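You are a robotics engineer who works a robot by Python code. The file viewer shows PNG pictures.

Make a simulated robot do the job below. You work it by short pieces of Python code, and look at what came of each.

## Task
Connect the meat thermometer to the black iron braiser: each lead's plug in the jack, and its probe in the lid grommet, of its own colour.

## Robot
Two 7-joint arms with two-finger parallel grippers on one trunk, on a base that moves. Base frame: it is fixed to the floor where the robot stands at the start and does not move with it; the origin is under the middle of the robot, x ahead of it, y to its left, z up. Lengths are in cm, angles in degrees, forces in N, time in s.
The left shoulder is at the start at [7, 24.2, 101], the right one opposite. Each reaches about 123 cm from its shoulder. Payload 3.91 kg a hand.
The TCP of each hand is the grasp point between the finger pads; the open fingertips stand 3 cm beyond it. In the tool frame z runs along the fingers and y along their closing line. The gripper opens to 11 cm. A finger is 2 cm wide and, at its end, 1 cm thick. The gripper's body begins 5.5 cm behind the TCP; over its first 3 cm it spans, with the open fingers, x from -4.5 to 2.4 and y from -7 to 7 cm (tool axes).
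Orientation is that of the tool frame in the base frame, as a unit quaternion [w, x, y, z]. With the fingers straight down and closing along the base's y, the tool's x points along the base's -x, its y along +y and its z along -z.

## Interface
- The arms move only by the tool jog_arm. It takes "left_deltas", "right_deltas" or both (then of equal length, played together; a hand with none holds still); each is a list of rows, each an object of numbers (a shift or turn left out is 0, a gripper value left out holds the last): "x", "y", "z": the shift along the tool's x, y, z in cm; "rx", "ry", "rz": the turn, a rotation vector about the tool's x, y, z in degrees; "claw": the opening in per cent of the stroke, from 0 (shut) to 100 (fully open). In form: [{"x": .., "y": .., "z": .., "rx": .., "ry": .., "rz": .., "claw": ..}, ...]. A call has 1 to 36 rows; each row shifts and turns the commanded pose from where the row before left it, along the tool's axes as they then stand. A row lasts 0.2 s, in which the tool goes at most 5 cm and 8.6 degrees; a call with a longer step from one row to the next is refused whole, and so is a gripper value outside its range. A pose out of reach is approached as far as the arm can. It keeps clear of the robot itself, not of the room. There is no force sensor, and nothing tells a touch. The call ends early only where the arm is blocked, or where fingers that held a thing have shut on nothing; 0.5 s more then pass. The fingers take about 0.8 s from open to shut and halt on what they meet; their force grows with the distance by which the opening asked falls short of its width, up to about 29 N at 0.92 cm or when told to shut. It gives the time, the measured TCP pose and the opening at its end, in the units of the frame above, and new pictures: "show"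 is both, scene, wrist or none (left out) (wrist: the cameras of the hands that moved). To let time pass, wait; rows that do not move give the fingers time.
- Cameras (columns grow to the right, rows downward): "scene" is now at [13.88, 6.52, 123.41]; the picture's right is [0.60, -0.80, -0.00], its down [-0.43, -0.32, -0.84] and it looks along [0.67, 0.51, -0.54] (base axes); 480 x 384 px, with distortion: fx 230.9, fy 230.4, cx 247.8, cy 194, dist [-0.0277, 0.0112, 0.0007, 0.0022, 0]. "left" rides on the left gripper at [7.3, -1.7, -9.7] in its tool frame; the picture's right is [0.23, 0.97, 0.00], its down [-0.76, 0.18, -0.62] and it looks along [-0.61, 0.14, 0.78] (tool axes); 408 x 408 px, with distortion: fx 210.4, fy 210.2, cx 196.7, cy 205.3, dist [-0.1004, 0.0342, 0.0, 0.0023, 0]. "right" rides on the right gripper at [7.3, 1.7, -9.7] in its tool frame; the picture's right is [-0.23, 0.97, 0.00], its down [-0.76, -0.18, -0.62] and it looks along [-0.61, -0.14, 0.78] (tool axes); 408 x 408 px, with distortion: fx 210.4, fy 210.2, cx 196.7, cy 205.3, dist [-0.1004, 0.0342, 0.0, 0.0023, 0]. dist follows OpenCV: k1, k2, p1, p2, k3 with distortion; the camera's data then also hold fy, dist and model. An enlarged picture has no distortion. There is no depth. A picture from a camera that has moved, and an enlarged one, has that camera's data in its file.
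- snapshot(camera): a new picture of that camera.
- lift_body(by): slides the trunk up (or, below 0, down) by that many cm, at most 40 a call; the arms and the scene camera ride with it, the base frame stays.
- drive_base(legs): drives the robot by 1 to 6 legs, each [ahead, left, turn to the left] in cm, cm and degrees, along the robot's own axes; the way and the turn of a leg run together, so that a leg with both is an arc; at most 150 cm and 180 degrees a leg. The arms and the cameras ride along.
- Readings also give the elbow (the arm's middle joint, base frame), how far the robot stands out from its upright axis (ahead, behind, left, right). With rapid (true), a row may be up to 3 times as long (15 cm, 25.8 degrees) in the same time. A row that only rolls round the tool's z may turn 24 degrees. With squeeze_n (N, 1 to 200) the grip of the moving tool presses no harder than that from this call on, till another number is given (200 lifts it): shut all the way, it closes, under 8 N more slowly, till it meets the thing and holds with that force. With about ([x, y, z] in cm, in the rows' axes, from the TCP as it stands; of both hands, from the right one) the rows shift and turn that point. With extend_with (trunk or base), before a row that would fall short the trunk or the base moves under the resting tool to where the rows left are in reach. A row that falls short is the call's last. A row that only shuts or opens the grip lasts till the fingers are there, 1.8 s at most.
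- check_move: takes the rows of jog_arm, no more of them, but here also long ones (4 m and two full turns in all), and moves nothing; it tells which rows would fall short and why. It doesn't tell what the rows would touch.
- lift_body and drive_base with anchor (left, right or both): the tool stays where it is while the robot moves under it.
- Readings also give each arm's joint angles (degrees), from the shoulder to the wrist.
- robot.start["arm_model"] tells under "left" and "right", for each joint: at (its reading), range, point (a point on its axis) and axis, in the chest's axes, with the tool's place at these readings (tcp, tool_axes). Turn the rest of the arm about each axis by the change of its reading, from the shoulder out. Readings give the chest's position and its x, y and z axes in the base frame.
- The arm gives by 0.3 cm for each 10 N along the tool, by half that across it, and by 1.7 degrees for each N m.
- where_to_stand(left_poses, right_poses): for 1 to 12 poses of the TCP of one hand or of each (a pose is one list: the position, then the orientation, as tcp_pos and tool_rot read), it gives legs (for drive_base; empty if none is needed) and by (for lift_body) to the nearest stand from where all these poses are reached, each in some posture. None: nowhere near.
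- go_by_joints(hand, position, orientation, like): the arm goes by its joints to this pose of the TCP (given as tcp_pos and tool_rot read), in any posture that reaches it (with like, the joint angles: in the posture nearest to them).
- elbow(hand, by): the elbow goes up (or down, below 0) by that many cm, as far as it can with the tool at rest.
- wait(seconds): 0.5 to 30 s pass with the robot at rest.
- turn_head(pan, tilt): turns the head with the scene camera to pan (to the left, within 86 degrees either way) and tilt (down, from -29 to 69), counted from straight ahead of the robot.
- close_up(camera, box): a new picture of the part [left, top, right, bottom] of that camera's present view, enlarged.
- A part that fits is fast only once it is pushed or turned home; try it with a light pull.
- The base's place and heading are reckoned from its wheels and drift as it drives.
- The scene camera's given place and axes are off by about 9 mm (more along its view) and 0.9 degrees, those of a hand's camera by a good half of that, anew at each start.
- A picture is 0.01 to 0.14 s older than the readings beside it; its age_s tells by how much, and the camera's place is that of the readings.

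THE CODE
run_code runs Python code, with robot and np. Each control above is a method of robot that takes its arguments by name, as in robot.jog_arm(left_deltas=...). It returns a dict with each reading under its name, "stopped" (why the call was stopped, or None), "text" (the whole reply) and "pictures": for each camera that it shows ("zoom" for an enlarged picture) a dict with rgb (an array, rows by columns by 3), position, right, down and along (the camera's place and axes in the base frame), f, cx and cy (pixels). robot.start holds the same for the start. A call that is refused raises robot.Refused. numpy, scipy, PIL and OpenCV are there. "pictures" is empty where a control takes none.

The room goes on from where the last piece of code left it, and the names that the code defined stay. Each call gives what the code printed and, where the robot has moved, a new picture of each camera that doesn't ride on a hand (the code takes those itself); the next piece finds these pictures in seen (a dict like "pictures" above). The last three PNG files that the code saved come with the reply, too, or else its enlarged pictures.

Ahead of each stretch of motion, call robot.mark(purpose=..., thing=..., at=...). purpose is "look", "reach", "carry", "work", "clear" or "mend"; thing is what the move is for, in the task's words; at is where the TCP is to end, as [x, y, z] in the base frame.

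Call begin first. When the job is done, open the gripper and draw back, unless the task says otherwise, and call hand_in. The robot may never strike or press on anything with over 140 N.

Request:
begin()

```text
The code runs in /workdir/runs/start0.
time: 0.0
left_tcp_pos: [46.92, 59.46, 115.04]
left_tool_rot: [-0.001, 0.001, 1.0, 0.0]
left_finger_gap: 11.05
left_joint angles: [28.1, 114.8, -5.0, 115.2, 120.8, -101.5, 21.2]
left_elbow: [-0.35, 73.54, 122.1]
right_tcp_pos: [63.84, 5.97, 116.06]
right_tool_rot: [-0.001, 0.0, 1.0, -0.001]
right_finger_gap: 11.03
right_joint angles: [101.7, 19.4, -65.2, 100.7, -72.6, 115.2, -92.3]
right_elbow: [57.78, -39.0, 113.2]
trunk travel left (down, up): [-45.5, 48.5]
robot x, y, heading: [0.07, 0.08, -0.0]
stands out: [70.0, 27.0, 83.4, 47.1]
chest position: [0.77, 0.43, 100.99]
chest axes: [[1.0, 0.0, -0.0069], [0.0, 1.0, -0.0039], [0.0069, 0.0039, 1.0]]
head pan, tilt: [36.9, 31.9]
at 0 s; pictures: scene
```

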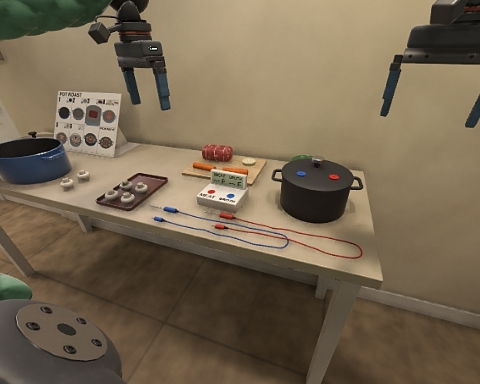

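```python
from PIL import Image
import json
print(robot.start.keys())
print(robot.start['text'])
print(robot.start['arm_model'])
p=robot.start['pictures']['scene']
print({k:v for k,v in p.items() if k!='rgb'})
z1=robot.close_up(camera='scene',box=[140,140,380,300])
z2=robot.close_up(camera='scene',box=[140,160,260,250])
z3=robot.close_up(camera='scene',box=[265,140,375,230])
for z in (z1,z2,z3):
    print({k:(v if k!='rgb' else v.shape) for k,v in z['pictures']['zoom'].items()})
```

```text
dict_keys(['stopped', 'text', 'time', 'left_tcp_pos', 'left_tool_rot', 'left_finger_gap', 'left_joint angles', 'left_elbow', 'right_tcp_pos', 'right_tool_rot', 'right_finger_gap', 'right_joint angles', 'right_elbow', 'trunk travel left (down, up)', 'robot x, y, heading', 'stands out', 'chest position', 'chest axes', 'head pan, tilt', 'pictures', 'arm_model'])
time: 0.0
left_tcp_pos: [46.92, 59.46, 115.04]
left_tool_rot: [-0.001, 0.001, 1.0, 0.0]
left_finger_gap: 11.05
left_joint angles: [28.1, 114.8, -5.0, 115.2, 120.8, -101.5, 21.2]
left_elbow: [-0.35, 73.54, 122.1]
right_tcp_pos: [63.84, 5.97, 116.06]
right_tool_rot: [-0.001, 0.0, 1.0, -0.001]
right_finger_gap: 11.03
right_joint angles: [101.7, 19.4, -65.2, 100.7, -72.6, 115.2, -92.3]
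right_elbow: [57.78, -39.0, 113.2]
trunk travel left (down, up): [-45.5, 48.5]
robot x, y, heading: [0.07, 0.08, -0.0]
stands out: [70.0, 27.0, 83.4, 47.1]
chest position: [0.77, 0.43, 100.99]
chest axes: [[1.0, 0.0, -0.0069], [0.0, 1.0, -0.0039], [0.0069, 0.0039, 1.0]]
head pan, tilt: [36.9, 31.9]
{'left': {'at': [28.13, 114.78, -4.97, 115.24, 120.77, -101.54, 21.18], 'range': [[-66.0, 170.0], [-23.0, 147.0], [-147.0, 147.0], [2.0, 144.0], [-164.0, 164.0], [-115.0, 115.0], [-172.0, 172.0]], 'point': [[6.3, 15.19, 0.18], [6.3, 23.86, 0.21], [3.05, 38.56, 6.24], [-1.14, 73.01, 21.83], [14.19, 70.43, 27.06], [45.12, 58.38, 34.17], [45.19, 58.41, 28.67]], 'axis': [[0.0, -1.0, -0.0039], [0.8786, -0.0018, 0.4775], [0.2002, -0.9065, -0.3718], [0.3558, 0.4208, -0.8345], [-0.9111, 0.3552, -0.2093], [-0.361, -0.9325, -0.011], [-0.0128, -0.0069, 0.9999]], 'slides': [False, False, False, False, False, False, False], 'tcp': [45.36, 58.51, 15.17], 'tool_axes': [[-0.9999, -0.0001, -0.0128], [-0.0002, 1.0, 0.0069], [0.0128, 0.0069, -0.9999]]}, 'right': {'at': [101.71, 19.38, -65.2, 100.73, -72.59, 115.16, -92.33], 'range': [[-66.0, 170.0], [-23.0, 147.0], [-147.0, 147.0], [2.0, 144.0], [-164.0, 164.0], [-115.0, 115.0], [-172.0, 172.0]], 'point': [[6.3, -15.98, 0.05], [6.3, -24.64, 0.02], [21.27, -30.04, 3.21], [56.95, -39.46, 12.42], [60.95, -25.68, 20.36], [62.01, 4.92, 35.02], [62.08, 4.96, 29.52]], 'axis': [[0.0, -1.0, -0.0039], [0.2097, 0.0038, -0.9778], [0.9223, -0.3326, 0.1965], [-0.3265, -0.399, 0.8568], [0.0312, 0.9015, 0.4317], [-0.9991, 0.0406, -0.0127], [0.0129, 0.0067, -0.9999]], 'slides': [False, False, False, False, False, False, False], 'tcp': [62.26, 5.05, 16.02], 'tool_axes': [[-0.9999, 0.0, -0.0129], [-0.0001, 1.0, 0.0067], [0.0129, 0.0067, -0.9999]]}}
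{'position': array([ 13.88,   6.52, 123.41]), 'right': array([ 0.601 , -0.7992, -0.001 ]), 'down': array([-0.4282, -0.3209, -0.8448]), 'along': array([ 0.6748,  0.5082, -0.5351]), 'f': 230.9, 'cx': 247.8, 'cy': 194.0, 'fy': 230.4, 'dist': array([-0.0277,  0.0112,  0.0007,  0.0022,  0.    ]), 'model': 'radial', 'age_s': 0.036}
{'position': array([ 13.88,   6.52, 123.41]), 'right': array([ 0.601 , -0.7992, -0.001 ]), 'down': array([-0.4282, -0.3209, -0.8448]), 'along': array([ 0.6748,  0.5082, -0.5351]), 'f': 457.3, 'cx': 216.3, 'cy': 139.7, 'age_s': 0.036, 'rgb': (384, 480, 3)}
{'position': array([ 13.88,   6.52, 123.41]), 'right': array([ 0.601 , -0.7992, -0.001 ]), 'down': array([-0.4282, -0.3209, -0.8448]), 'along': array([ 0.6748,  0.5082, -0.5351]), 'f': 915.9, 'cx': 431.7, 'cy': 148.1, 'age_s': 0.036, 'rgb': (384, 480, 3)}
{'position': array([ 13.88,   6.52, 123.41]), 'right': array([ 0.601 , -0.7992, -0.001 ]), 'down': array([-0.4282, -0.3209, -0.8448]), 'along': array([ 0.6748,  0.5082, -0.5351]), 'f': 977.2, 'cx': -66.9, 'cy': 230.6, 'age_s': 0.036, 'rgb': (384, 480, 3)}
at 0 s; pictures: 002_zoom.png, 003_zoom.png, 004_zoom.png
```

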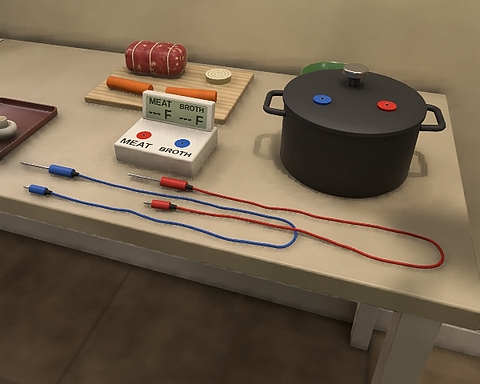

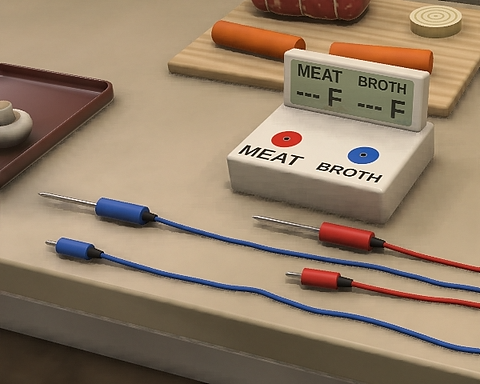

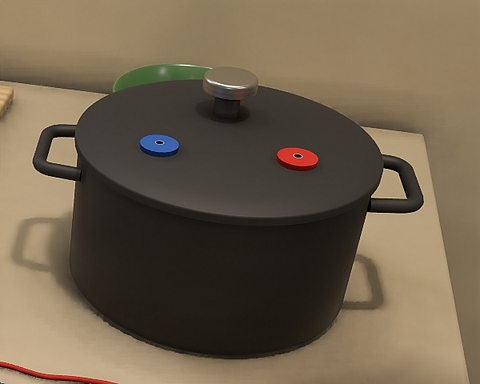

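```python
def save(p,name,scale=1):
    im=Image.fromarray(np.asarray(p['rgb']).astype(np.uint8))
    if scale!=1: im=im.resize((int(im.width*scale),int(im.height*scale)),Image.LANCZOS)
    im.save(name)
L0=robot.snapshot(camera='left')['pictures']['left']
R0=robot.snapshot(camera='right')['pictures']['right']
save(L0,'L0.png',2);save(R0,'R0.png',2)
for p in (L0,R0): print({k:v for k,v in p.items() if k!='rgb'})
z=robot.close_up(camera='scene',box=[45,85,135,165])
save(z['pictures']['zoom'],'card.png',2)
```

```text
{'position': array([ 39.49,  57.83, 124.75]), 'right': array([-0.2278,  0.9737, -0.0016]), 'down': array([0.7616, 0.1792, 0.6227]), 'along': array([ 0.6067,  0.1406, -0.7824]), 'f': 210.4, 'cx': 196.7, 'cy': 205.3, 'fy': 210.2, 'dist': array([-0.1004,  0.0342,  0.    ,  0.0023,  0.    ]), 'model': 'radial', 'age_s': 0.034}
{'position': array([ 56.45,   7.72, 125.85]), 'right': array([ 0.2265,  0.9741, -0.0027]), 'down': array([ 0.7615, -0.1754,  0.6241]), 'along': array([ 0.6074, -0.1434, -0.7813]), 'f': 210.4, 'cx': 196.7, 'cy': 205.3, 'fy': 210.2, 'dist': array([-0.1004,  0.0342,  0.    ,  0.0023,  0.    ]), 'model': 'radial', 'age_s': 0.027}
at 0 s; pictures: L0.png, R0.png, card.png
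```

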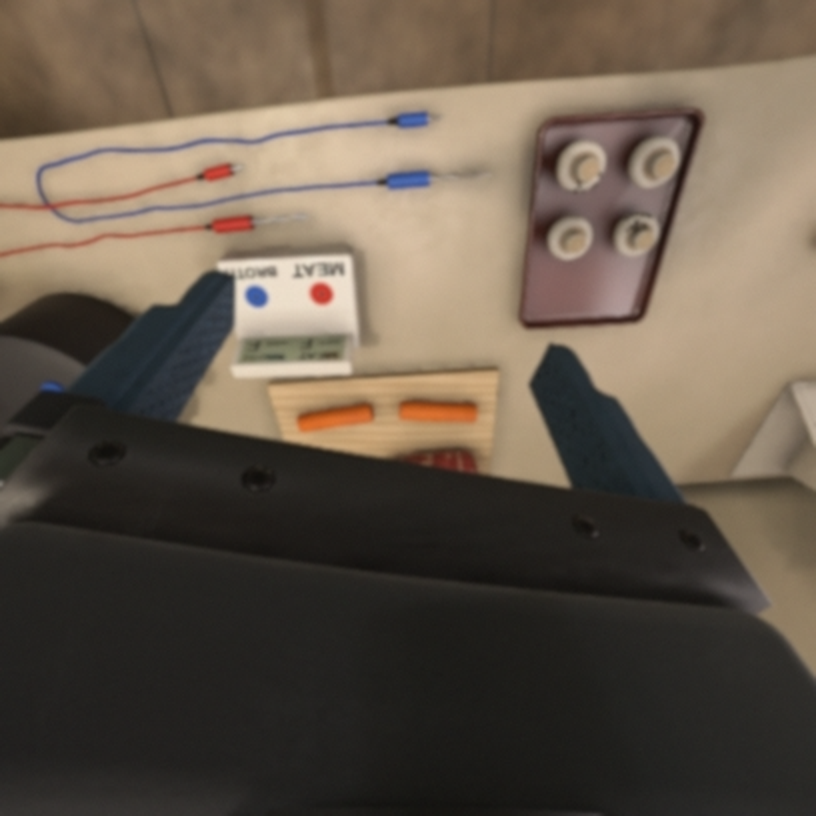

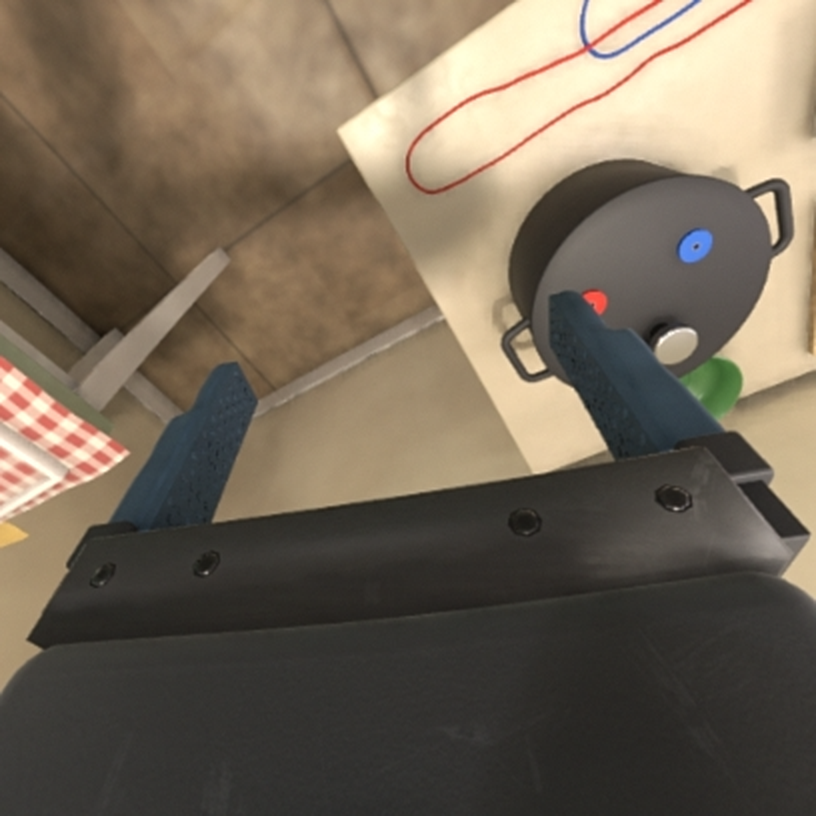

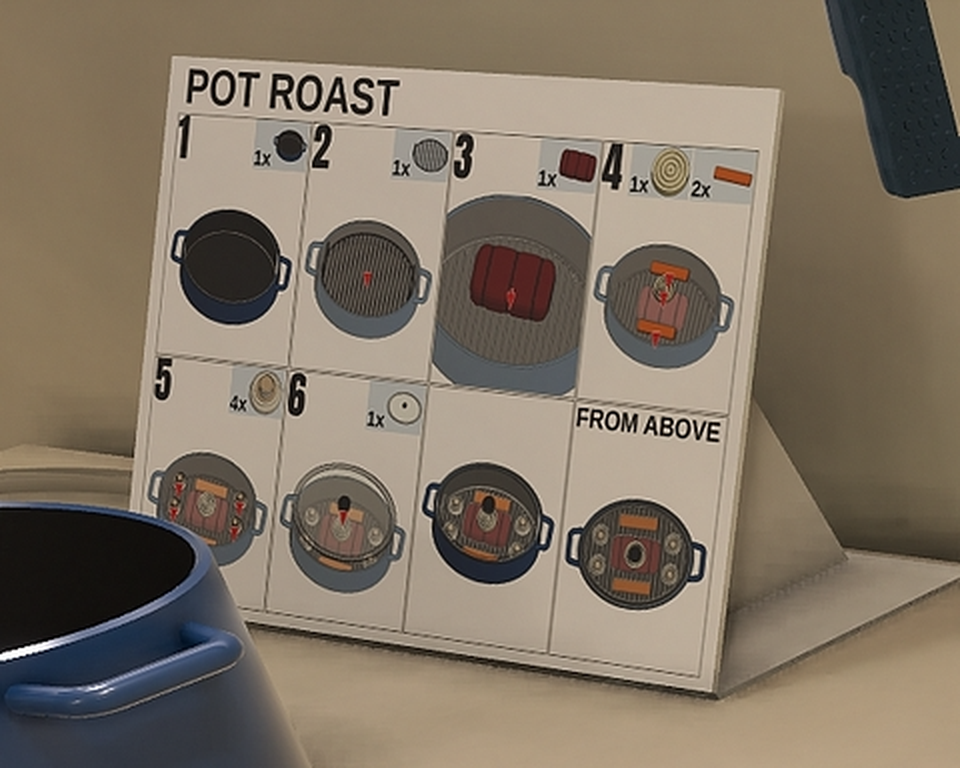

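```python
import cv2
from scipy.spatial.transform import Rotation as Rot
def ray(p,u,v):
    f=p['f'];fy=p.get('fy',f)
    if 'dist' in p:
        K=np.array([[f,0,p['cx']],[0,fy,p['cy']],[0,0,1.]])
        x,y=cv2.undistortPoints(np.array([[[u,v]]],float),K,np.array(p['dist'],float))[0,0]
    else:
        x=(u-p['cx'])/f;y=(v-p['cy'])/fy
    d=x*np.array(p['right'])+y*np.array(p['down'])+np.array(p['along'])
    return np.array(p['position'],float),d/np.linalg.norm(d)
def proj(p,X):
    d=np.array(X,float)-p['position']
    x=d@p['right']/(d@p['along']);y=d@p['down']/(d@p['along'])
    f=p['f'];fy=p.get('fy',f)
    if 'dist' in p:
        k1,k2,p1,p2,k3=p['dist'];r2=x*x+y*y;s=1+k1*r2+k2*r2*r2+k3*r2**3
        x,y=x*s+2*p1*x*y+p2*(r2+2*x*x),y*s+p1*(r2+2*y*y)+2*p2*x*y
    return np.array([p['cx']+f*x,p['cy']+fy*y])
def tri(rays):
    A=np.zeros((3,3));b=np.zeros(3)
    for o,d in rays:
        M=np.eye(3)-np.outer(d,d);A+=M;b+=M@o
    X=np.linalg.solve(A,b)
    return X,[round(float(np.linalg.norm(np.cross(X-o,d))),2) for o,d in rays]
def onz(p,u,v,z):
    o,d=ray(p,u,v);return o+d*(z-o[2])/d[2]
def zoom(cam,box,name=None,scale=2):
    p=robot.close_up(camera=cam,box=[int(round(b)) for b in box])['pictures']['zoom']
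    if name: save(p,name,scale)
    return p
np.set_printoptions(precision=2,suppress=True)
S0=robot.start['pictures']['scene']
Za=zoom('scene',[146,192,196,232],'a.png')
Zb=zoom('scene',[196,200,246,240],'b.png')
Zc=zoom('scene',[190,165,255,217],'c.png')
```

```text
at 0 s; pictures: a.png, b.png, c.png
```

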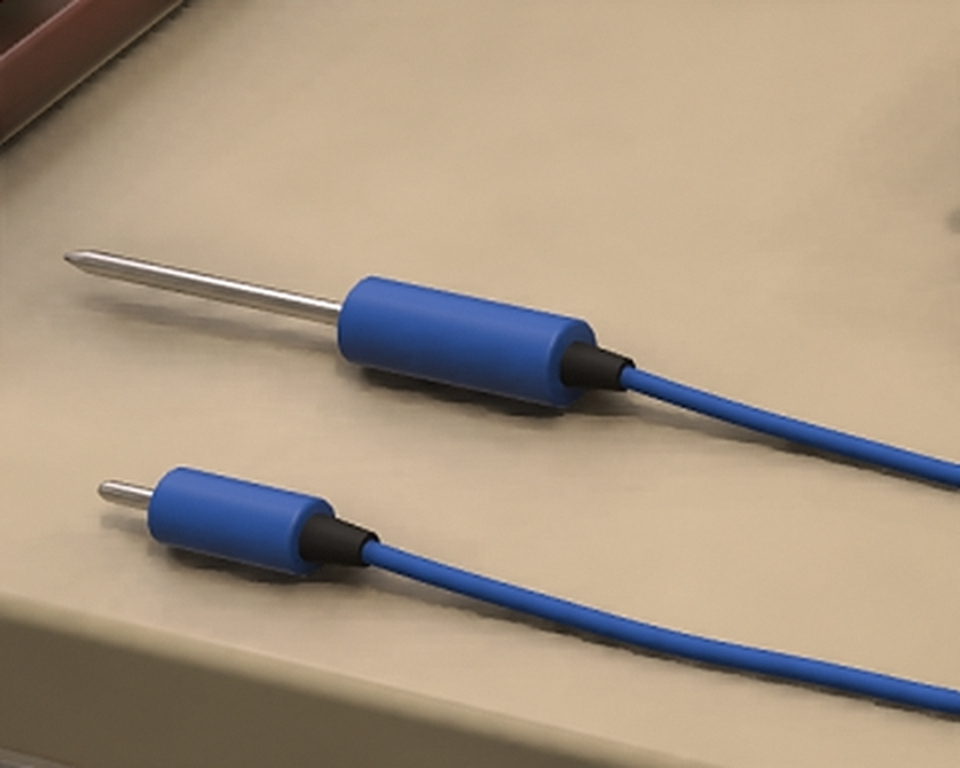

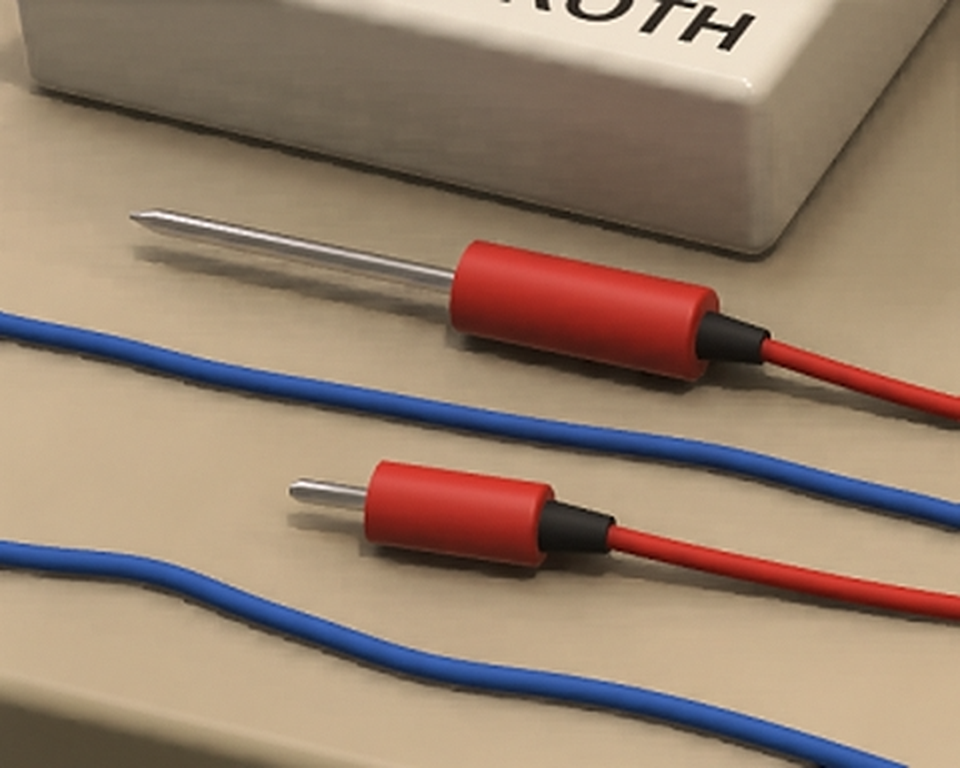

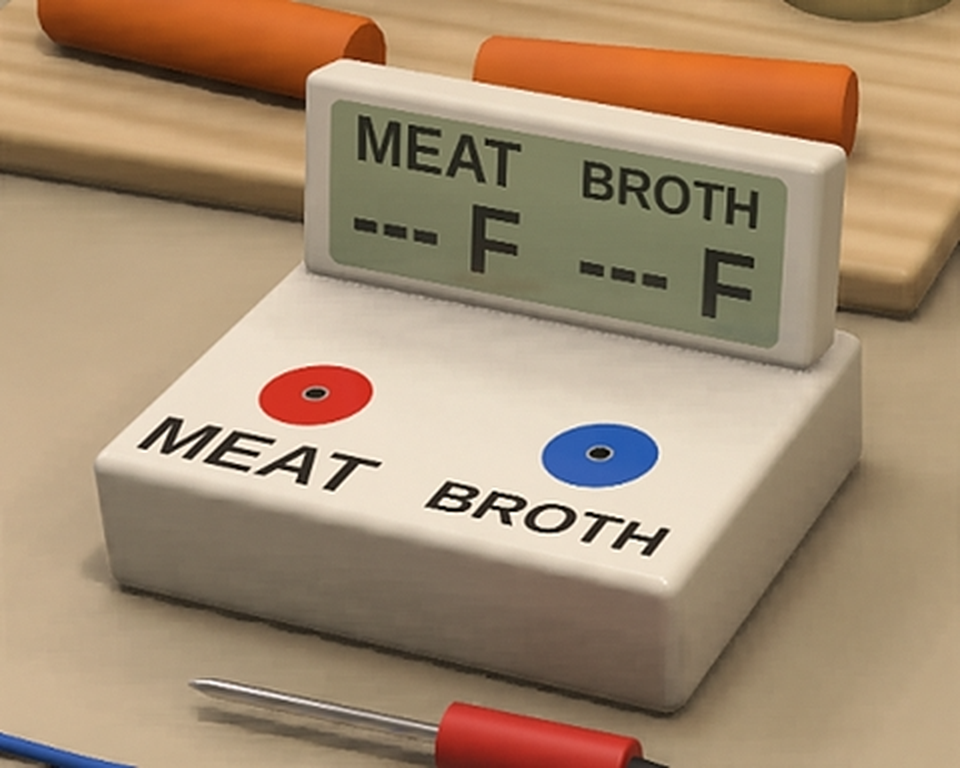

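```python
ZL=zoom('left',[85,35,255,205],'a.png')
ZR=zoom('right',[260,70,400,210],'b.png')
ZR2=zoom('right',[260,0,340,80],'c.png')
```

```text
at 0 s; pictures: a.png, b.png, c.png
```

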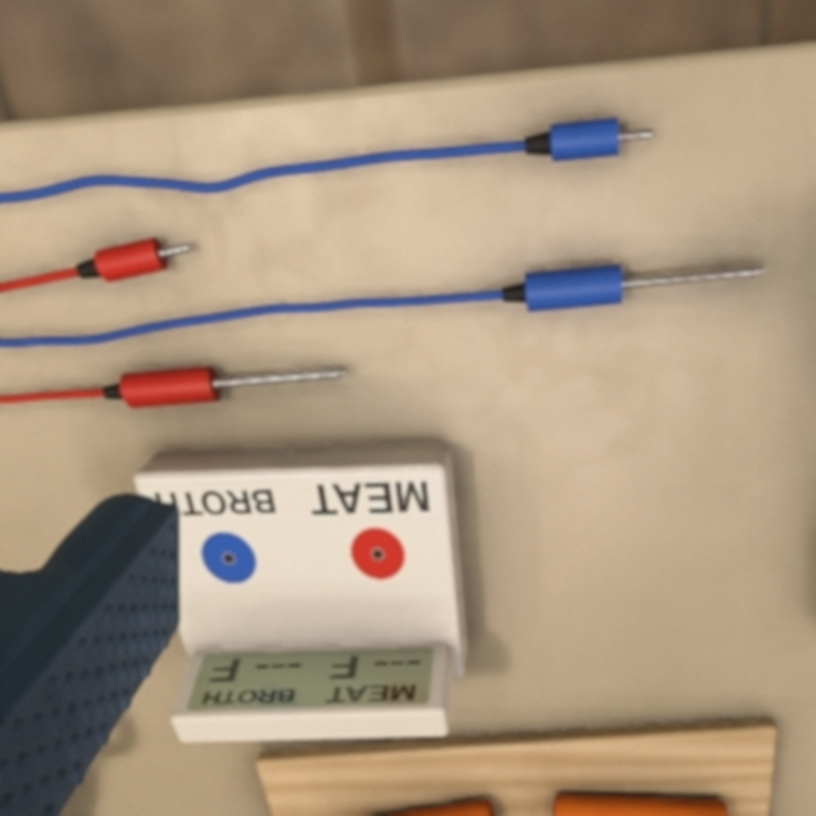

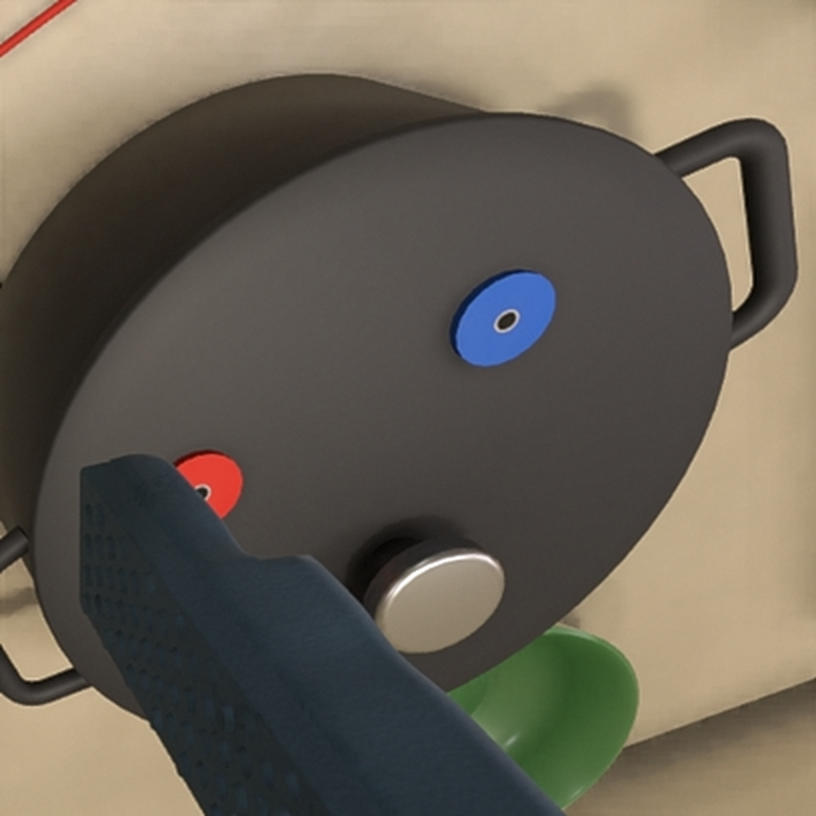

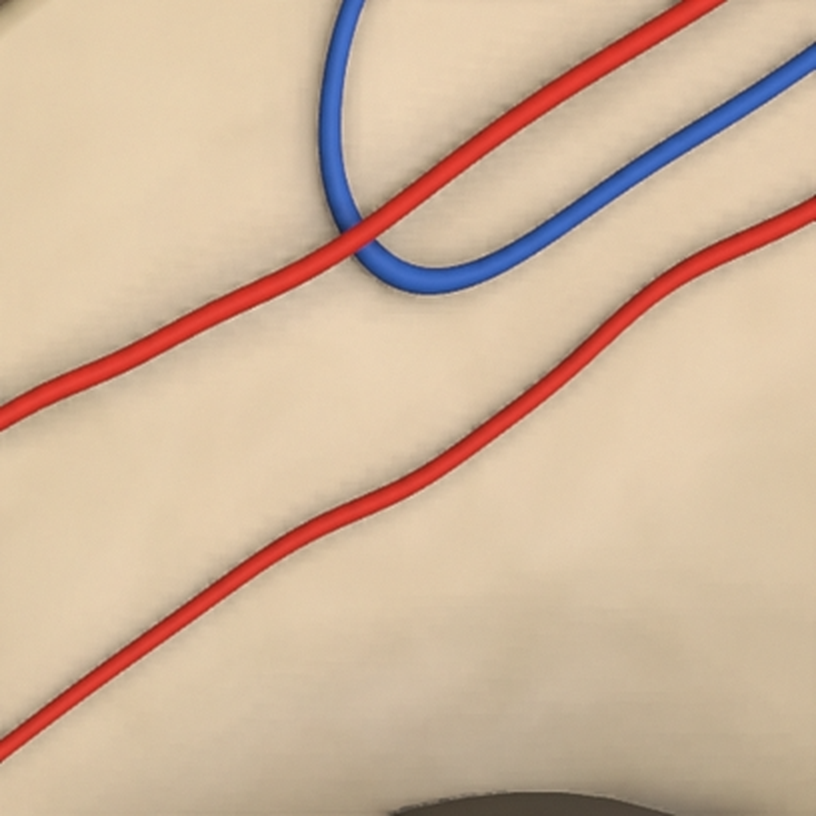

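```python
def r2(p,u,v,s=2): return ray(p,(u+.5)/s-.5,(v+.5)/s-.5)
Z3=z3['pictures']['zoom']
obs={
'bprobe_tip':[(Za,65,257),(ZL,768,269)],
'bprobe_boot':[(Za,630,376),(ZL,503,294)],
'bplug_tip':[(Za,98,489),(ZL,654,134)],
'bplug_boot':[(Za,372,550),(ZL,526,145)],
'rprobe_tip':[(Zb,130,216),(ZL,349,372)],
'rprobe_boot':[(Zb,766,348),(ZL,103,392)],
'rplug_tip':[(Zb,289,489),(ZL,192,248)],
'rplug_boot':[(Zb,611,535),(ZL,79,270)],
'rjack':[(Zc,315,393),(ZL,377,553)],
'bjack':[(Zc,600,453),(ZL,228,558)],
'bgrom':[(Z3,319,286),(ZR,507,321)],
'rgrom':[(Z3,596,313),(ZR,200,493)],
'knob':[(Z3,462,156),(ZR,440,602)],
'disp_tl':[(Zc,308,76),(ZL,446,712)],
'disp_tr':[(Zc,825,168),(ZL,173,718)],
'therm_fl':[(Zc,97,463),(ZL,444,463)],
'therm_fr':[(Zc,672,594),(ZL,136,474)],
}
P={}
for k,o in obs.items():
    X,e=tri([r2(*a) for a in o]);P[k]=X;print(k,X,e)
for k in ['bprobe','bplug','rprobe','rplug']:
    d=P[k+'_tip']-P[k+'_boot'];print(k,np.linalg.norm(d),np.degrees(np.arctan2(d[1],d[0])))
print('corner',tri([ray(S0,383,279),r2(R0,338,130)]))
print('corner',tri([ray(S0,364,171),r2(R0,533,474)]))
for uv in [(383,279),(364,171),(150,225),(0,187),(361,252),(288,241),(130,142)]:
    print(uv,onz(S0,*uv,75.5))
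```

```text
bprobe_tip [43.36 68.37 80.68] [0.2, 0.2]
bprobe_boot [46.78 57.94 80.79] [0.11, 0.11]
bplug_tip [40.11 62.5  80.53] [0.23, 0.23]
bplug_boot [41.66 57.77 80.57] [0.12, 0.12]
rprobe_tip [51.25 52.02 80.91] [0.08, 0.08]
rprobe_boot [54.57 41.58 81.02] [0.0, 0.0]
rplug_tip [48.07 45.33 80.74] [0.09, 0.09]
rplug_boot [50.01 40.79 80.79] [0.01, 0.01]
rjack [57.81 54.45 83.92] [0.07, 0.07]
bjack [59.67 47.82 83.9 ] [0.01, 0.01]
bgrom [71.64 29.94 92.05] [0.49, 0.49]
rgrom [74.97 21.42 92.37] [0.49, 0.49]
knob [79.37 28.32 94.6 ] [0.56, 0.56]
disp_tl [62.53 58.79 88.55] [0.06, 0.06]
disp_tr [65.97 46.61 88.44] [0.12, 0.12]
therm_fl [53.33 56.72 83.47] [0.02, 0.02]
therm_fr [56.96 43.66 83.43] [0.05, 0.05]
bprobe 10.983546466889042 108.16855363505248
bplug 4.975345186304367 108.05558493444526
rprobe 10.96232771532757 107.64213118823653
rplug 4.939275640409601 113.05119215504828
corner (array([58.08,  2.1 , 80.28]), [0.27, 0.27])
corner (array([107.3 ,  18.33,  82.1 ]), [0.71, 0.71])
(383, 279) [62.93  1.91 75.5 ]
(364, 171) [122.43  21.07  75.5 ]
(150, 225) [40.48 66.02 75.5 ]
(0, 187) [ 16.46 138.58  75.5 ]
(361, 252) [69.03  8.69 75.5 ]
(288, 241) [60.73 27.07 75.5 ]
(130, 142) [ 78.69 145.87  75.5 ]
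at 0 s; pictures: none, as the robot has not moved
```

```python
G1=zoom('scene',[70,0,210,115],'a.png')
G2=zoom('scene',[370,40,480,135],'b.png')
G3=zoom('scene',[115,65,180,117],'c.png')
def Rq(q): return Rot.from_quat([q[1],q[2],q[3],q[0]]).as_matrix()
def qR(R):
    q=Rot.from_matrix(R).as_quat();return [float(q[3]),float(q[0]),float(q[1]),float(q[2])]
st=robot.start
for h,G in (('left',G3),('right',G2)):
    T=np.array(st[h+'_tcp_pos']);R=Rq(st[h+'_tool_rot'])
    for y in (-5.5,5.5):
        print(h,y,[2*proj(G,T+R@np.array([x,y,z])) for x,z in ((-1,3),(1,3),(-1,0),(1,0))])
```

```text
left -5.5 [array([850.94, 625.92]), array([746.27, 647.46]), array([817.43, 425.25]), array([708.52, 442.08])]
left 5.5 [array([462.58, 546.95]), array([359.  , 564.53]), array([421.48, 363.75]), array([313.93, 377.4 ])]
right -5.5 [array([824.16, 686.56]), array([829.28, 709.4 ]), array([903.61, 530.11]), array([912.14, 547.79])]
right 5.5 [array([214.38, 608.44]), array([198.74, 625.59]), array([259.07, 470.39]), array([244.33, 483.51])]
at 0 s; pictures: a.png, b.png, c.png
```

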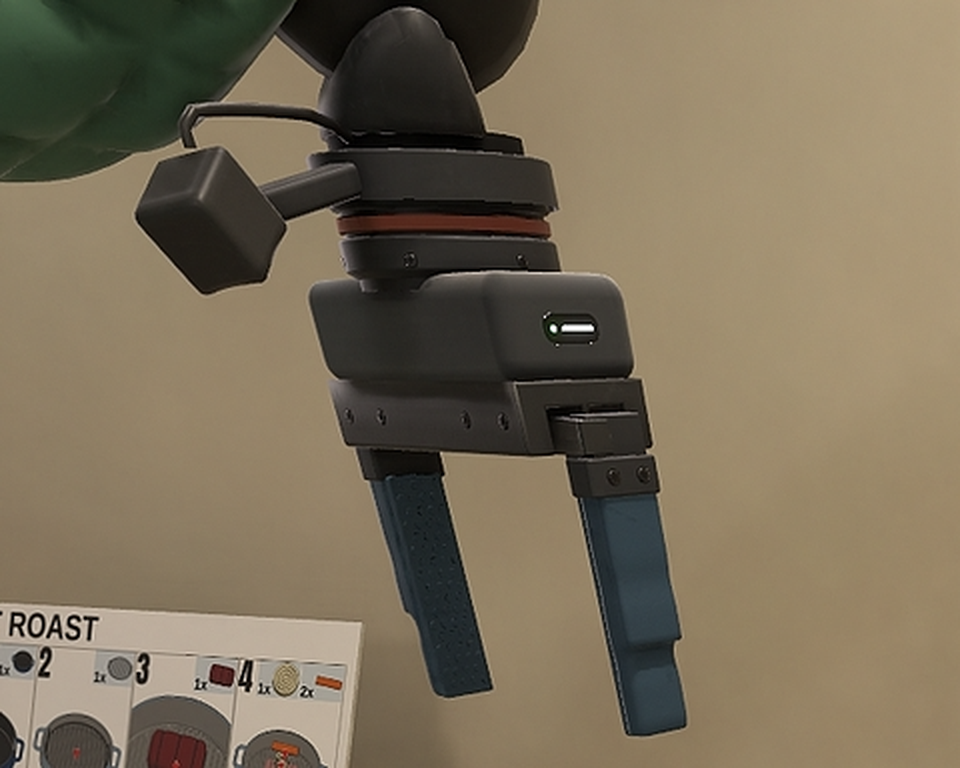

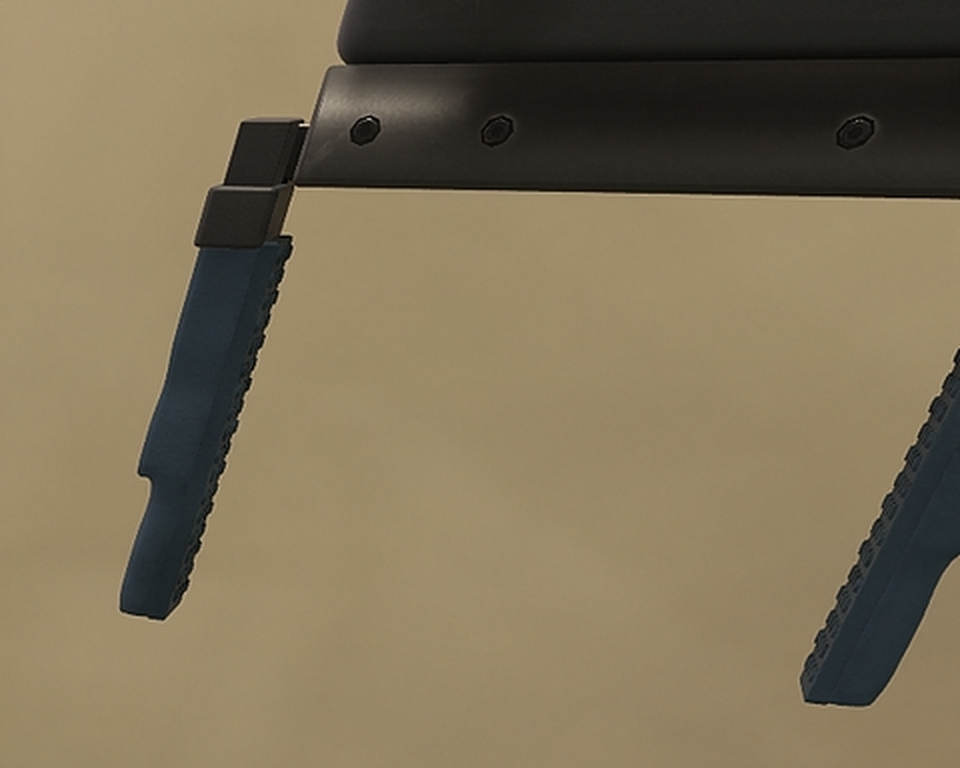

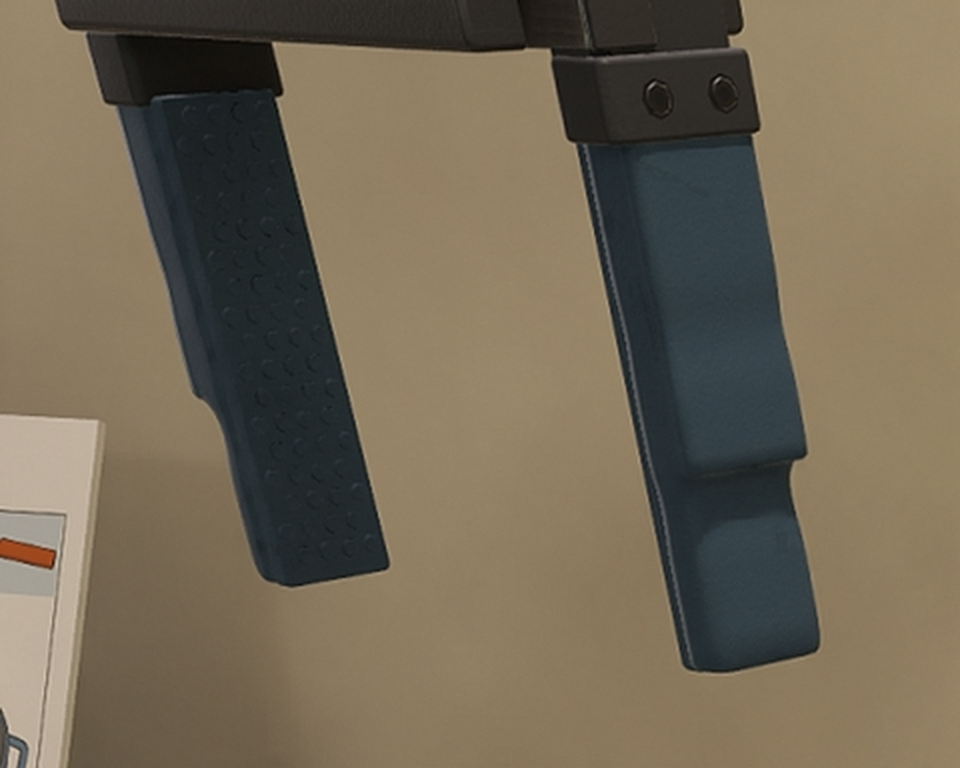

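```python
from scipy.spatial.transform import Slerp
UP=np.array([0,0,1.])
def az(d): return np.array([np.cos(np.radians(d)),np.sin(np.radians(d)),0])
TH=40.
def Rpick(a,th=TH):
    t=np.radians(th);b=az(a)
    z=np.sin(t)*b-np.cos(t)*UP;x=np.cos(t)*b+np.sin(t)*UP
    return np.column_stack([x,np.cross(z,x),z])
def Rins(h,th=TH):
    t=np.radians(th);b=az(h)
    z=-np.sin(t)*UP+np.cos(t)*b;x=-np.cos(t)*UP-np.sin(t)*b
    return np.column_stack([x,np.cross(z,x),z])
def rows_from(T0,R0,poses,claws=None):
    rows=[]
    for i,(T,R) in enumerate(poses):
        d=R0.T@(np.array(T)-T0);rv=Rot.from_matrix(R0.T@R).as_rotvec(degrees=True)
        r=dict(x=d[0],y=d[1],z=d[2],rx=rv[0],ry=rv[1],rz=rv[2])
        if claws is not None and claws[i] is not None: r['claw']=claws[i]
        rows.append({k:float(v) for k,v in r.items()});T0,R0=np.array(T,float),R
    return rows
cur=dict(T=np.array(st['left_tcp_pos']),R=Rq(st['left_tool_rot']))
A=np.array
plan=[(A([54.5,41.5,91]),Rpick(108)),(A([54.3,42.3,83]),Rpick(108)),(A([54.3,42.3,95]),Rpick(108)),
(A([73.8,23,104]),Rins(-55)),(A([73.8,23,97]),Rins(-55)),(A([68,31,106]),Rins(-55)),
(A([46.5,58.7,91]),Rpick(108)),(A([46.5,58.7,83]),Rpick(108)),(A([46.5,58.7,95]),Rpick(108)),
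(A([70.4,31.6,104]),Rins(-55)),(A([70.4,31.6,97]),Rins(-55)),(A([65,39,106]),Rins(-55)),
(A([49.8,41.3,91]),Rpick(113)),(A([49.8,41.3,83]),Rpick(113)),(A([49.8,41.3,91]),Rpick(113)),
(A([56,55.5,90]),Rins(-30)),(A([56,55.5,87]),Rins(-30)),(A([50,58,95]),Rins(-30)),
(A([41.5,58.3,91]),Rpick(108)),(A([41.5,58.3,83]),Rpick(108)),(A([41.5,58.3,91]),Rpick(108)),
(A([57.6,48.4,90]),Rins(-10)),(A([57.6,48.4,87]),Rins(-10))]
r=robot.check_move(left_deltas=rows_from(cur['T'],cur['R'],plan[:17]));print(r['text'])
r=robot.check_move(left_deltas=rows_from(cur['T'],cur['R'],plan[12:]));print(r['text'])
print(r.keys())
```

```text
every row is in reach
every row is in reach
dict_keys(['stopped', 'text', 'every row is in reach', 'pictures'])
at 0 s; pictures: scene
```

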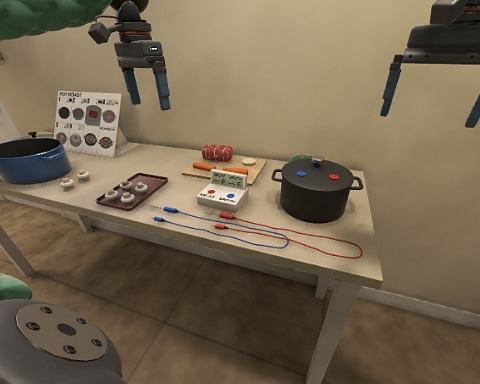

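```python
M=robot.start['arm_model']['left']
def fk(q,rd=st,M=M):
    C=A(rd['chest axes']).T;c=A(rd['chest position'])
    R=np.eye(3);t=np.zeros(3);pts=[];axs=[]
    for i in range(7):
        p=A(M['point'][i]);a=A(M['axis'][i]);a=a/np.linalg.norm(a)
        pts.append(c+C@(R@p+t));axs.append(C@R@a)
        Ri=Rot.from_rotvec(a*np.radians(q[i]-M['at'][i])).as_matrix()
        t=t+R@(p-Ri@p);R=R@Ri
    return c+C@(R@A(M['tcp'])+t),C@R@A(M['tool_axes']).T,pts,axs
print(fk(M['at'])[:2])
def ik(q,T,R):
    q=A(q,float);lo,hi=A(M['range']).T
    for it in range(200):
        t,r,pts,axs=fk(q)
        e=np.r_[(T-t)/20,Rot.from_matrix(R@r.T).as_rotvec()]
        if np.linalg.norm(e)<1e-3:break
        J=np.array([np.r_[np.cross(a,t-p)/20,a] for p,a in zip(pts,axs)]).T
        dq=np.degrees(J.T@np.linalg.solve(J@J.T+1e-3*np.eye(6),e))
        dq*=min(1,3/np.abs(dq).max());q=np.clip(q+dq,lo,hi)
    return q,np.linalg.norm(e)
q=M['at']
for T,R in plan:
    q,e=ik(q,T,R);f=fk(q);print(T,q.round(0),round(e,3),'elbow',f[2][3].round(0),'wrist',f[2][5].round(0))
def zat(cam,p,X,name=None,half=None,scale=2):
    u,v=proj(p,X)
    hw,hh=(40,32) if cam=='scene' else (34,34)
    if half: hw,hh=half,half*hh/hw
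    W,H=(480,384) if cam=='scene' else (408,408)
    u=min(max(u,hw),W-hw);v=min(max(v,hh),H-hh)
    return zoom(cam,[u-hw,v-hh,u+hw,v+hh],name,scale)
Sg=zat('scene',S0,(P['rgrom']+P['bgrom'])/2,'a.png',26)
Lj0=zat('left',L0,(P['rjack']+P['bjack'])/2+A([-2,0,0]),'b.png',42)
Lg0=zat('left',L0,P['bgrom'],'c.png',34)
```

```text
(array([ 46.23,  59.  , 115.62]), array([[-1.  , -0.  ,  0.01],
       [-0.  ,  1.  ,  0.  ],
       [-0.01,  0.  , -1.  ]]))
[54.5 41.5 91. ] [-31. 136.  22. 129. 101. -92. -16.] 0.0 elbow [ 31.  61. 134.] wrist [ 58.  30. 106.]
[54.3 42.3 83. ] [-39. 137.  20. 129.  95. -87. -11.] 0.0 elbow [ 35.  61. 130.] wrist [58. 31. 98.]
[54.3 42.3 95. ] [-26. 136.  21. 128. 103. -95. -19.] 0.0 elbow [ 28.  61. 135.] wrist [ 58.  31. 110.]
[ 73.8  23.  104. ] [-42. 121.  49. 116. 122. -33. -14.] 0.001 elbow [ 29.  69. 122.] wrist [ 65.  35. 116.]
[73.8 23.  97. ] [-46. 121.  45. 118. 118. -27. -14.] 0.0 elbow [ 31.  69. 120.] wrist [ 65.  35. 109.]
[ 68  31 106] [-35. 109.  47. 120. 122. -42. -18.] 0.0 elbow [ 21.  75. 116.] wrist [ 60.  43. 118.]
[46.5 58.7 91. ] [  -0.  103.   -1.  132.   78. -115.  -34.] 0.001 elbow [ 11.  77. 113.] wrist [ 50.  47. 106.]
[46.5 58.7 83. ] [ -10.  100.    0.  132.   71. -111.  -30.] 0.0 elbow [ 12.  78. 110.] wrist [50. 47. 98.]
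[46.5 58.7 95. ] [   2.  106.    0.  132.   82. -115.  -35.] 0.001 elbow [ 10.  76. 116.] wrist [ 50.  47. 110.]
[ 70.4  31.6 104. ] [-34. 112.  41. 118. 126. -38. -23.] 0.0 elbow [ 22.  73. 118.] wrist [ 62.  44. 116.]
[70.4 31.6 97. ] [-38. 111.  38. 120. 123. -33. -25.] 0.0 elbow [ 23.  74. 117.] wrist [ 62.  44. 109.]
[ 65  39 106] [-25. 100.  40. 120. 124. -51. -24.] 0.0 elbow [ 15.  77. 111.] wrist [ 57.  51. 118.]
[49.8 41.3 91. ] [-30. 131.  24. 133. 103. -97.  -8.] 0.0 elbow [ 28.  64. 131.] wrist [ 55.  30. 106.]
[49.8 41.3 83. ] [-39. 132.  22. 134.  97. -92.  -3.] 0.0 elbow [ 33.  64. 128.] wrist [55. 30. 98.]
[49.8 41.3 91. ] [-30. 131.  24. 133. 103. -97.  -9.] 0.0 elbow [ 28.  64. 131.] wrist [ 55.  30. 106.]
[56.  55.5 90. ] [ -7.  52.  38. 127.  82. -84. -12.] 0.0 elbow [ 6. 68. 70.] wrist [ 43.  63. 102.]
[56.  55.5 87. ] [ -9.  50.  38. 127.  81. -82. -14.] 0.0 elbow [ 5. 67. 68.] wrist [43. 63. 99.]
[50 58 95] [-10.  52.  50. 129.  89. -91. -12.] 0.0 elbow [ 4. 69. 70.] wrist [ 37.  65. 107.]
[41.5 58.3 91. ] [ -60.   86.   69.  138.   72. -115.  -37.] 0.394 elbow [  8.  78. 100.] wrist [ 45.  46. 106.]
[41.5 58.3 83. ] [ -66.   85.   63.  138.   65. -115.  -34.] 0.209 elbow [ 7. 78. 99.] wrist [45. 47. 98.]
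[41.5 58.3 91. ] [ -66.   86.   75.  138.   72. -115.  -37.] 0.393 elbow [  7.  78. 100.] wrist [ 45.  46. 107.]
[57.6 48.4 90. ] [-62.  79.  67. 137.  63. -53.  35.] 0.0 elbow [ 2. 78. 97.] wrist [ 43.  51. 102.]
[57.6 48.4 87. ] [-64.  79.  64. 137.  60. -50.  36.] 0.0 elbow [ 1. 78. 96.] wrist [43. 51. 99.]
at 0 s; pictures: a.png, b.png, c.png
```

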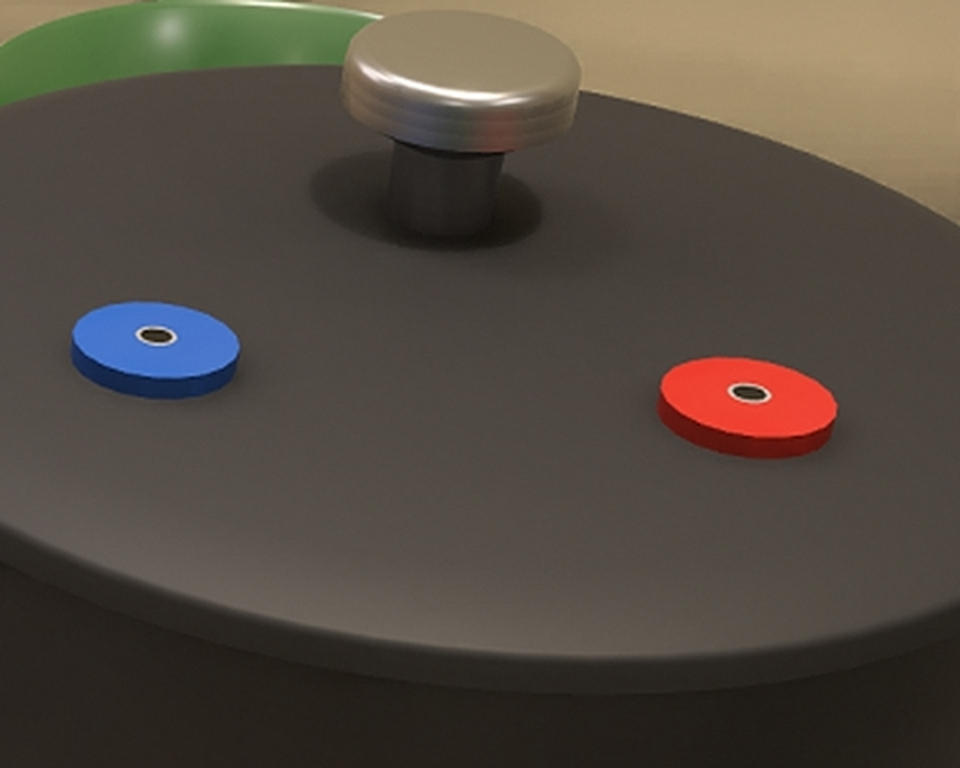

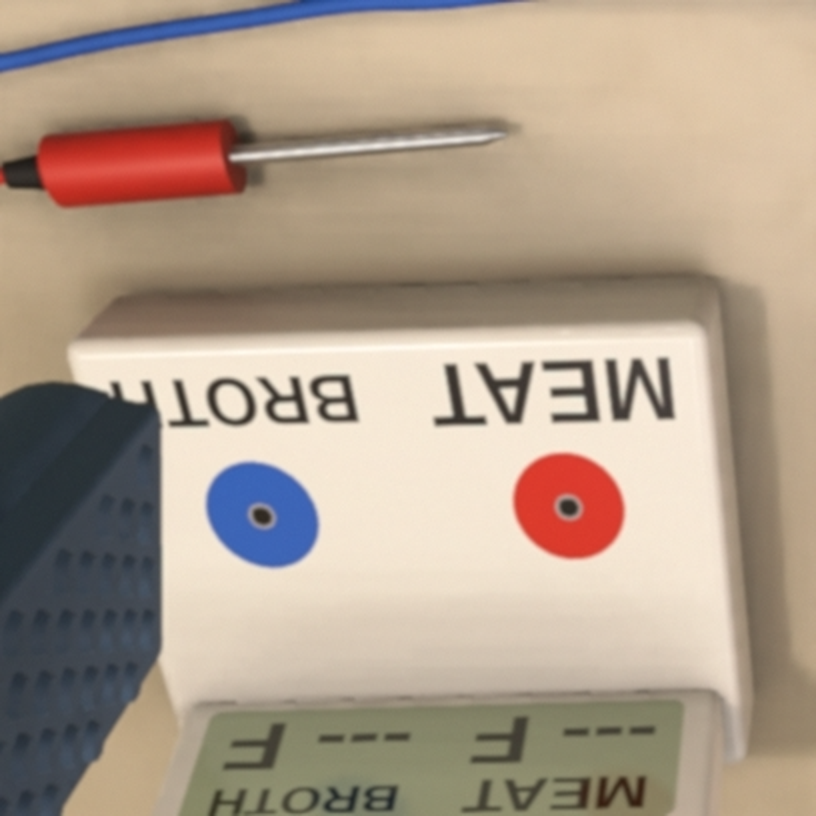

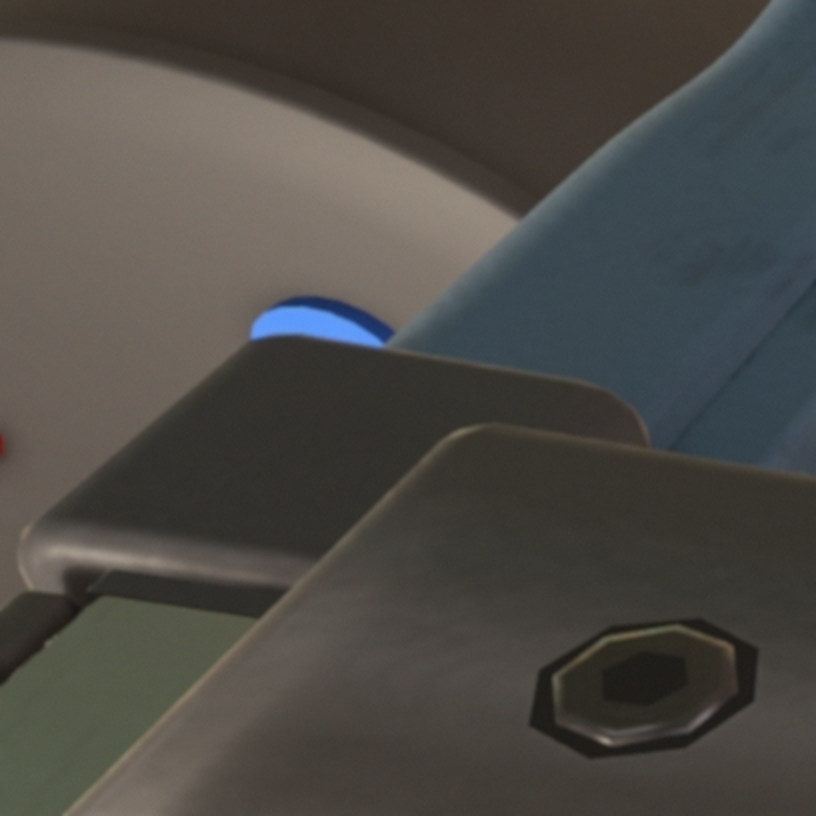

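```python
from scipy.optimize import least_squares
lo,hi=A(M['range']).T
def best(T,R,q0):
    def f(q):
        t,r,_,_=fk(q)
        m=np.minimum(q-lo,hi-q)
        return np.r_[(T-t)*5,Rot.from_matrix(R@r.T).as_rotvec()*100,np.exp(-m/15)]
    s=least_squares(f,q0);q=s.x
    return q,np.minimum(q-lo,hi-q).min(),fk(q)[2][3]
for dz in (0,10,20,30):
    print('lift',dz)
    for i in (1,3,6,7,15,18,19,21):
        T,R=plan[i];q,m,e=best(T-dz*UP,R,A([-10,100,10,125,85,-90,-20.]))
        print('  ',T,q.round(0),round(m),(e+dz*UP).round(0))
```

```text
lift 0
   [54.3 42.3 83. ] [-42. 130.  27. 129.  93. -94. -10.] 15 [ 34.  64. 126.]
   [ 73.8  23.  104. ] [-39. 123.  45. 116. 125. -31. -16.] 24 [ 29.  68. 124.]
   [46.5 58.7 91. ] [ -5. 125.  -8. 132.  87. -92. -30.] 12 [ 13.  69. 131.]
   [46.5 58.7 83. ] [-14. 121.  -8. 132.  80. -89. -24.] 12 [ 17.  71. 127.]
   [56.  55.5 90. ] [-21.  61.  43. 127.  87. -72. -11.] 17 [ 1. 73. 77.]
   [41.5 58.3 91. ] [  4. 125. -16. 138.  86. -92. -29.] 6 [  9.  69. 131.]
   [41.5 58.3 83. ] [ -6. 121. -16. 138.  79. -89. -23.] 6 [ 14.  71. 128.]
   [57.6 48.4 90. ] [-17.  67.  32. 137.  63. -69.  25.] 7 [ 4. 75. 82.]
lift 10
   [54.3 42.3 83. ] [-53. 133.  25. 127.  86. -87.  -5.] 13 [ 40.  63. 131.]
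   [ 73.8  23.  104. ] [-43. 125.  37. 119. 123. -20. -19.] 22 [ 31.  68. 133.]
   [46.5 58.7 91. ] [-17. 121.  -7. 132.  79. -88. -23.] 12 [ 19.  71. 136.]
   [46.5 58.7 83. ] [-30. 118.  -3. 130.  72. -86. -18.] 14 [ 23.  72. 131.]
   [56.  55.5 90. ] [-21.  52.  36. 126.  80. -69. -18.] 18 [-1. 68. 81.]
   [41.5 58.3 91. ] [ -9. 120. -16. 138.  77. -88. -21.] 6 [ 15.  71. 137.]
   [41.5 58.3 83. ] [-23. 117. -11. 136.  70. -85. -15.] 8 [ 20.  73. 132.]
   [57.6 48.4 90. ] [-18.  57.  25. 136.  53. -66.  19.] 8 [ 1. 70. 83.]
lift 20
   [54.3 42.3 83. ] [-63. 139.  22. 123.  82. -78.   1.] 3 [ 46.  59. 137.]
   [ 73.8  23.  104. ] [-49. 128.  31. 119. 124.  -9. -24.] 17 [ 35.  66. 142.]
   [46.5 58.7 91. ] [-33. 117.  -1. 129.  71. -85. -16.] 15 [ 24.  72. 140.]
   [46.5 58.7 83. ] [-48. 119.   4. 126.  66. -80. -11.] 18 [ 29.  71. 136.]
   [56.  55.5 90. ] [-21.  44.  31. 123.  75. -67. -26.] 21 [-4. 63. 85.]
   [41.5 58.3 91. ] [-27. 116. -10. 135.  68. -85. -14.] 9 [ 21.  73. 140.]
   [41.5 58.3 83. ] [  79.   87. -111.  131.   52. -104.  -22.] 11 [ 13.  78. 119.]
   [57.6 48.4 90. ] [-19.  45.  20. 133.  46. -64.   9.] 11 [-2. 63. 85.]
lift 30
   [54.3 42.3 83. ] [-72. 146.  18. 116.  80. -69.   6.] -6 [ 52.  53. 142.]
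   [ 73.8  23.  104. ] [-56. 134.  25. 116.  80.   3.  17.] 10 [ 41.  62. 150.]
   [46.5 58.7 91. ] [-52. 121.   5. 125.  66. -77.  -9.] 14 [ 31.  71. 145.]
   [46.5 58.7 83. ] [-64. 130.   5. 119.  65. -66.  -1.] 2 [ 40.  66. 143.]
   [56.  55.5 90. ] [-21.  37.  27. 118.  71. -64. -35.] 26 [-5. 58. 91.]
   [41.5 58.3 91. ] [  78.   86. -112.  130.   51. -102.  -21.] 13 [ 14.  78. 128.]
   [41.5 58.3 83. ] [  69.   81. -112.  124.   47.  -96.  -17.] 19 [ 17.  77. 126.]
   [57.6 48.4 90. ] [-20.  35.  17. 127.  41. -59.  -1.] 17 [-5. 56. 89.]
at 0 s; pictures: none, as the robot has not moved
```

```python
Lb0=zat('left',L0,(P['bprobe_tip']+P['bplug_boot'])/2,'a.png',34)
Lr0=zat('left',L0,(P['rplug_tip']+P['rprobe_boot'])/2+A([0,2,0]),'b.png',34)
Lf0=zoom('left',[240,140,308,208],'c.png')
```

```text
at 0 s; pictures: a.png, b.png, c.png
```

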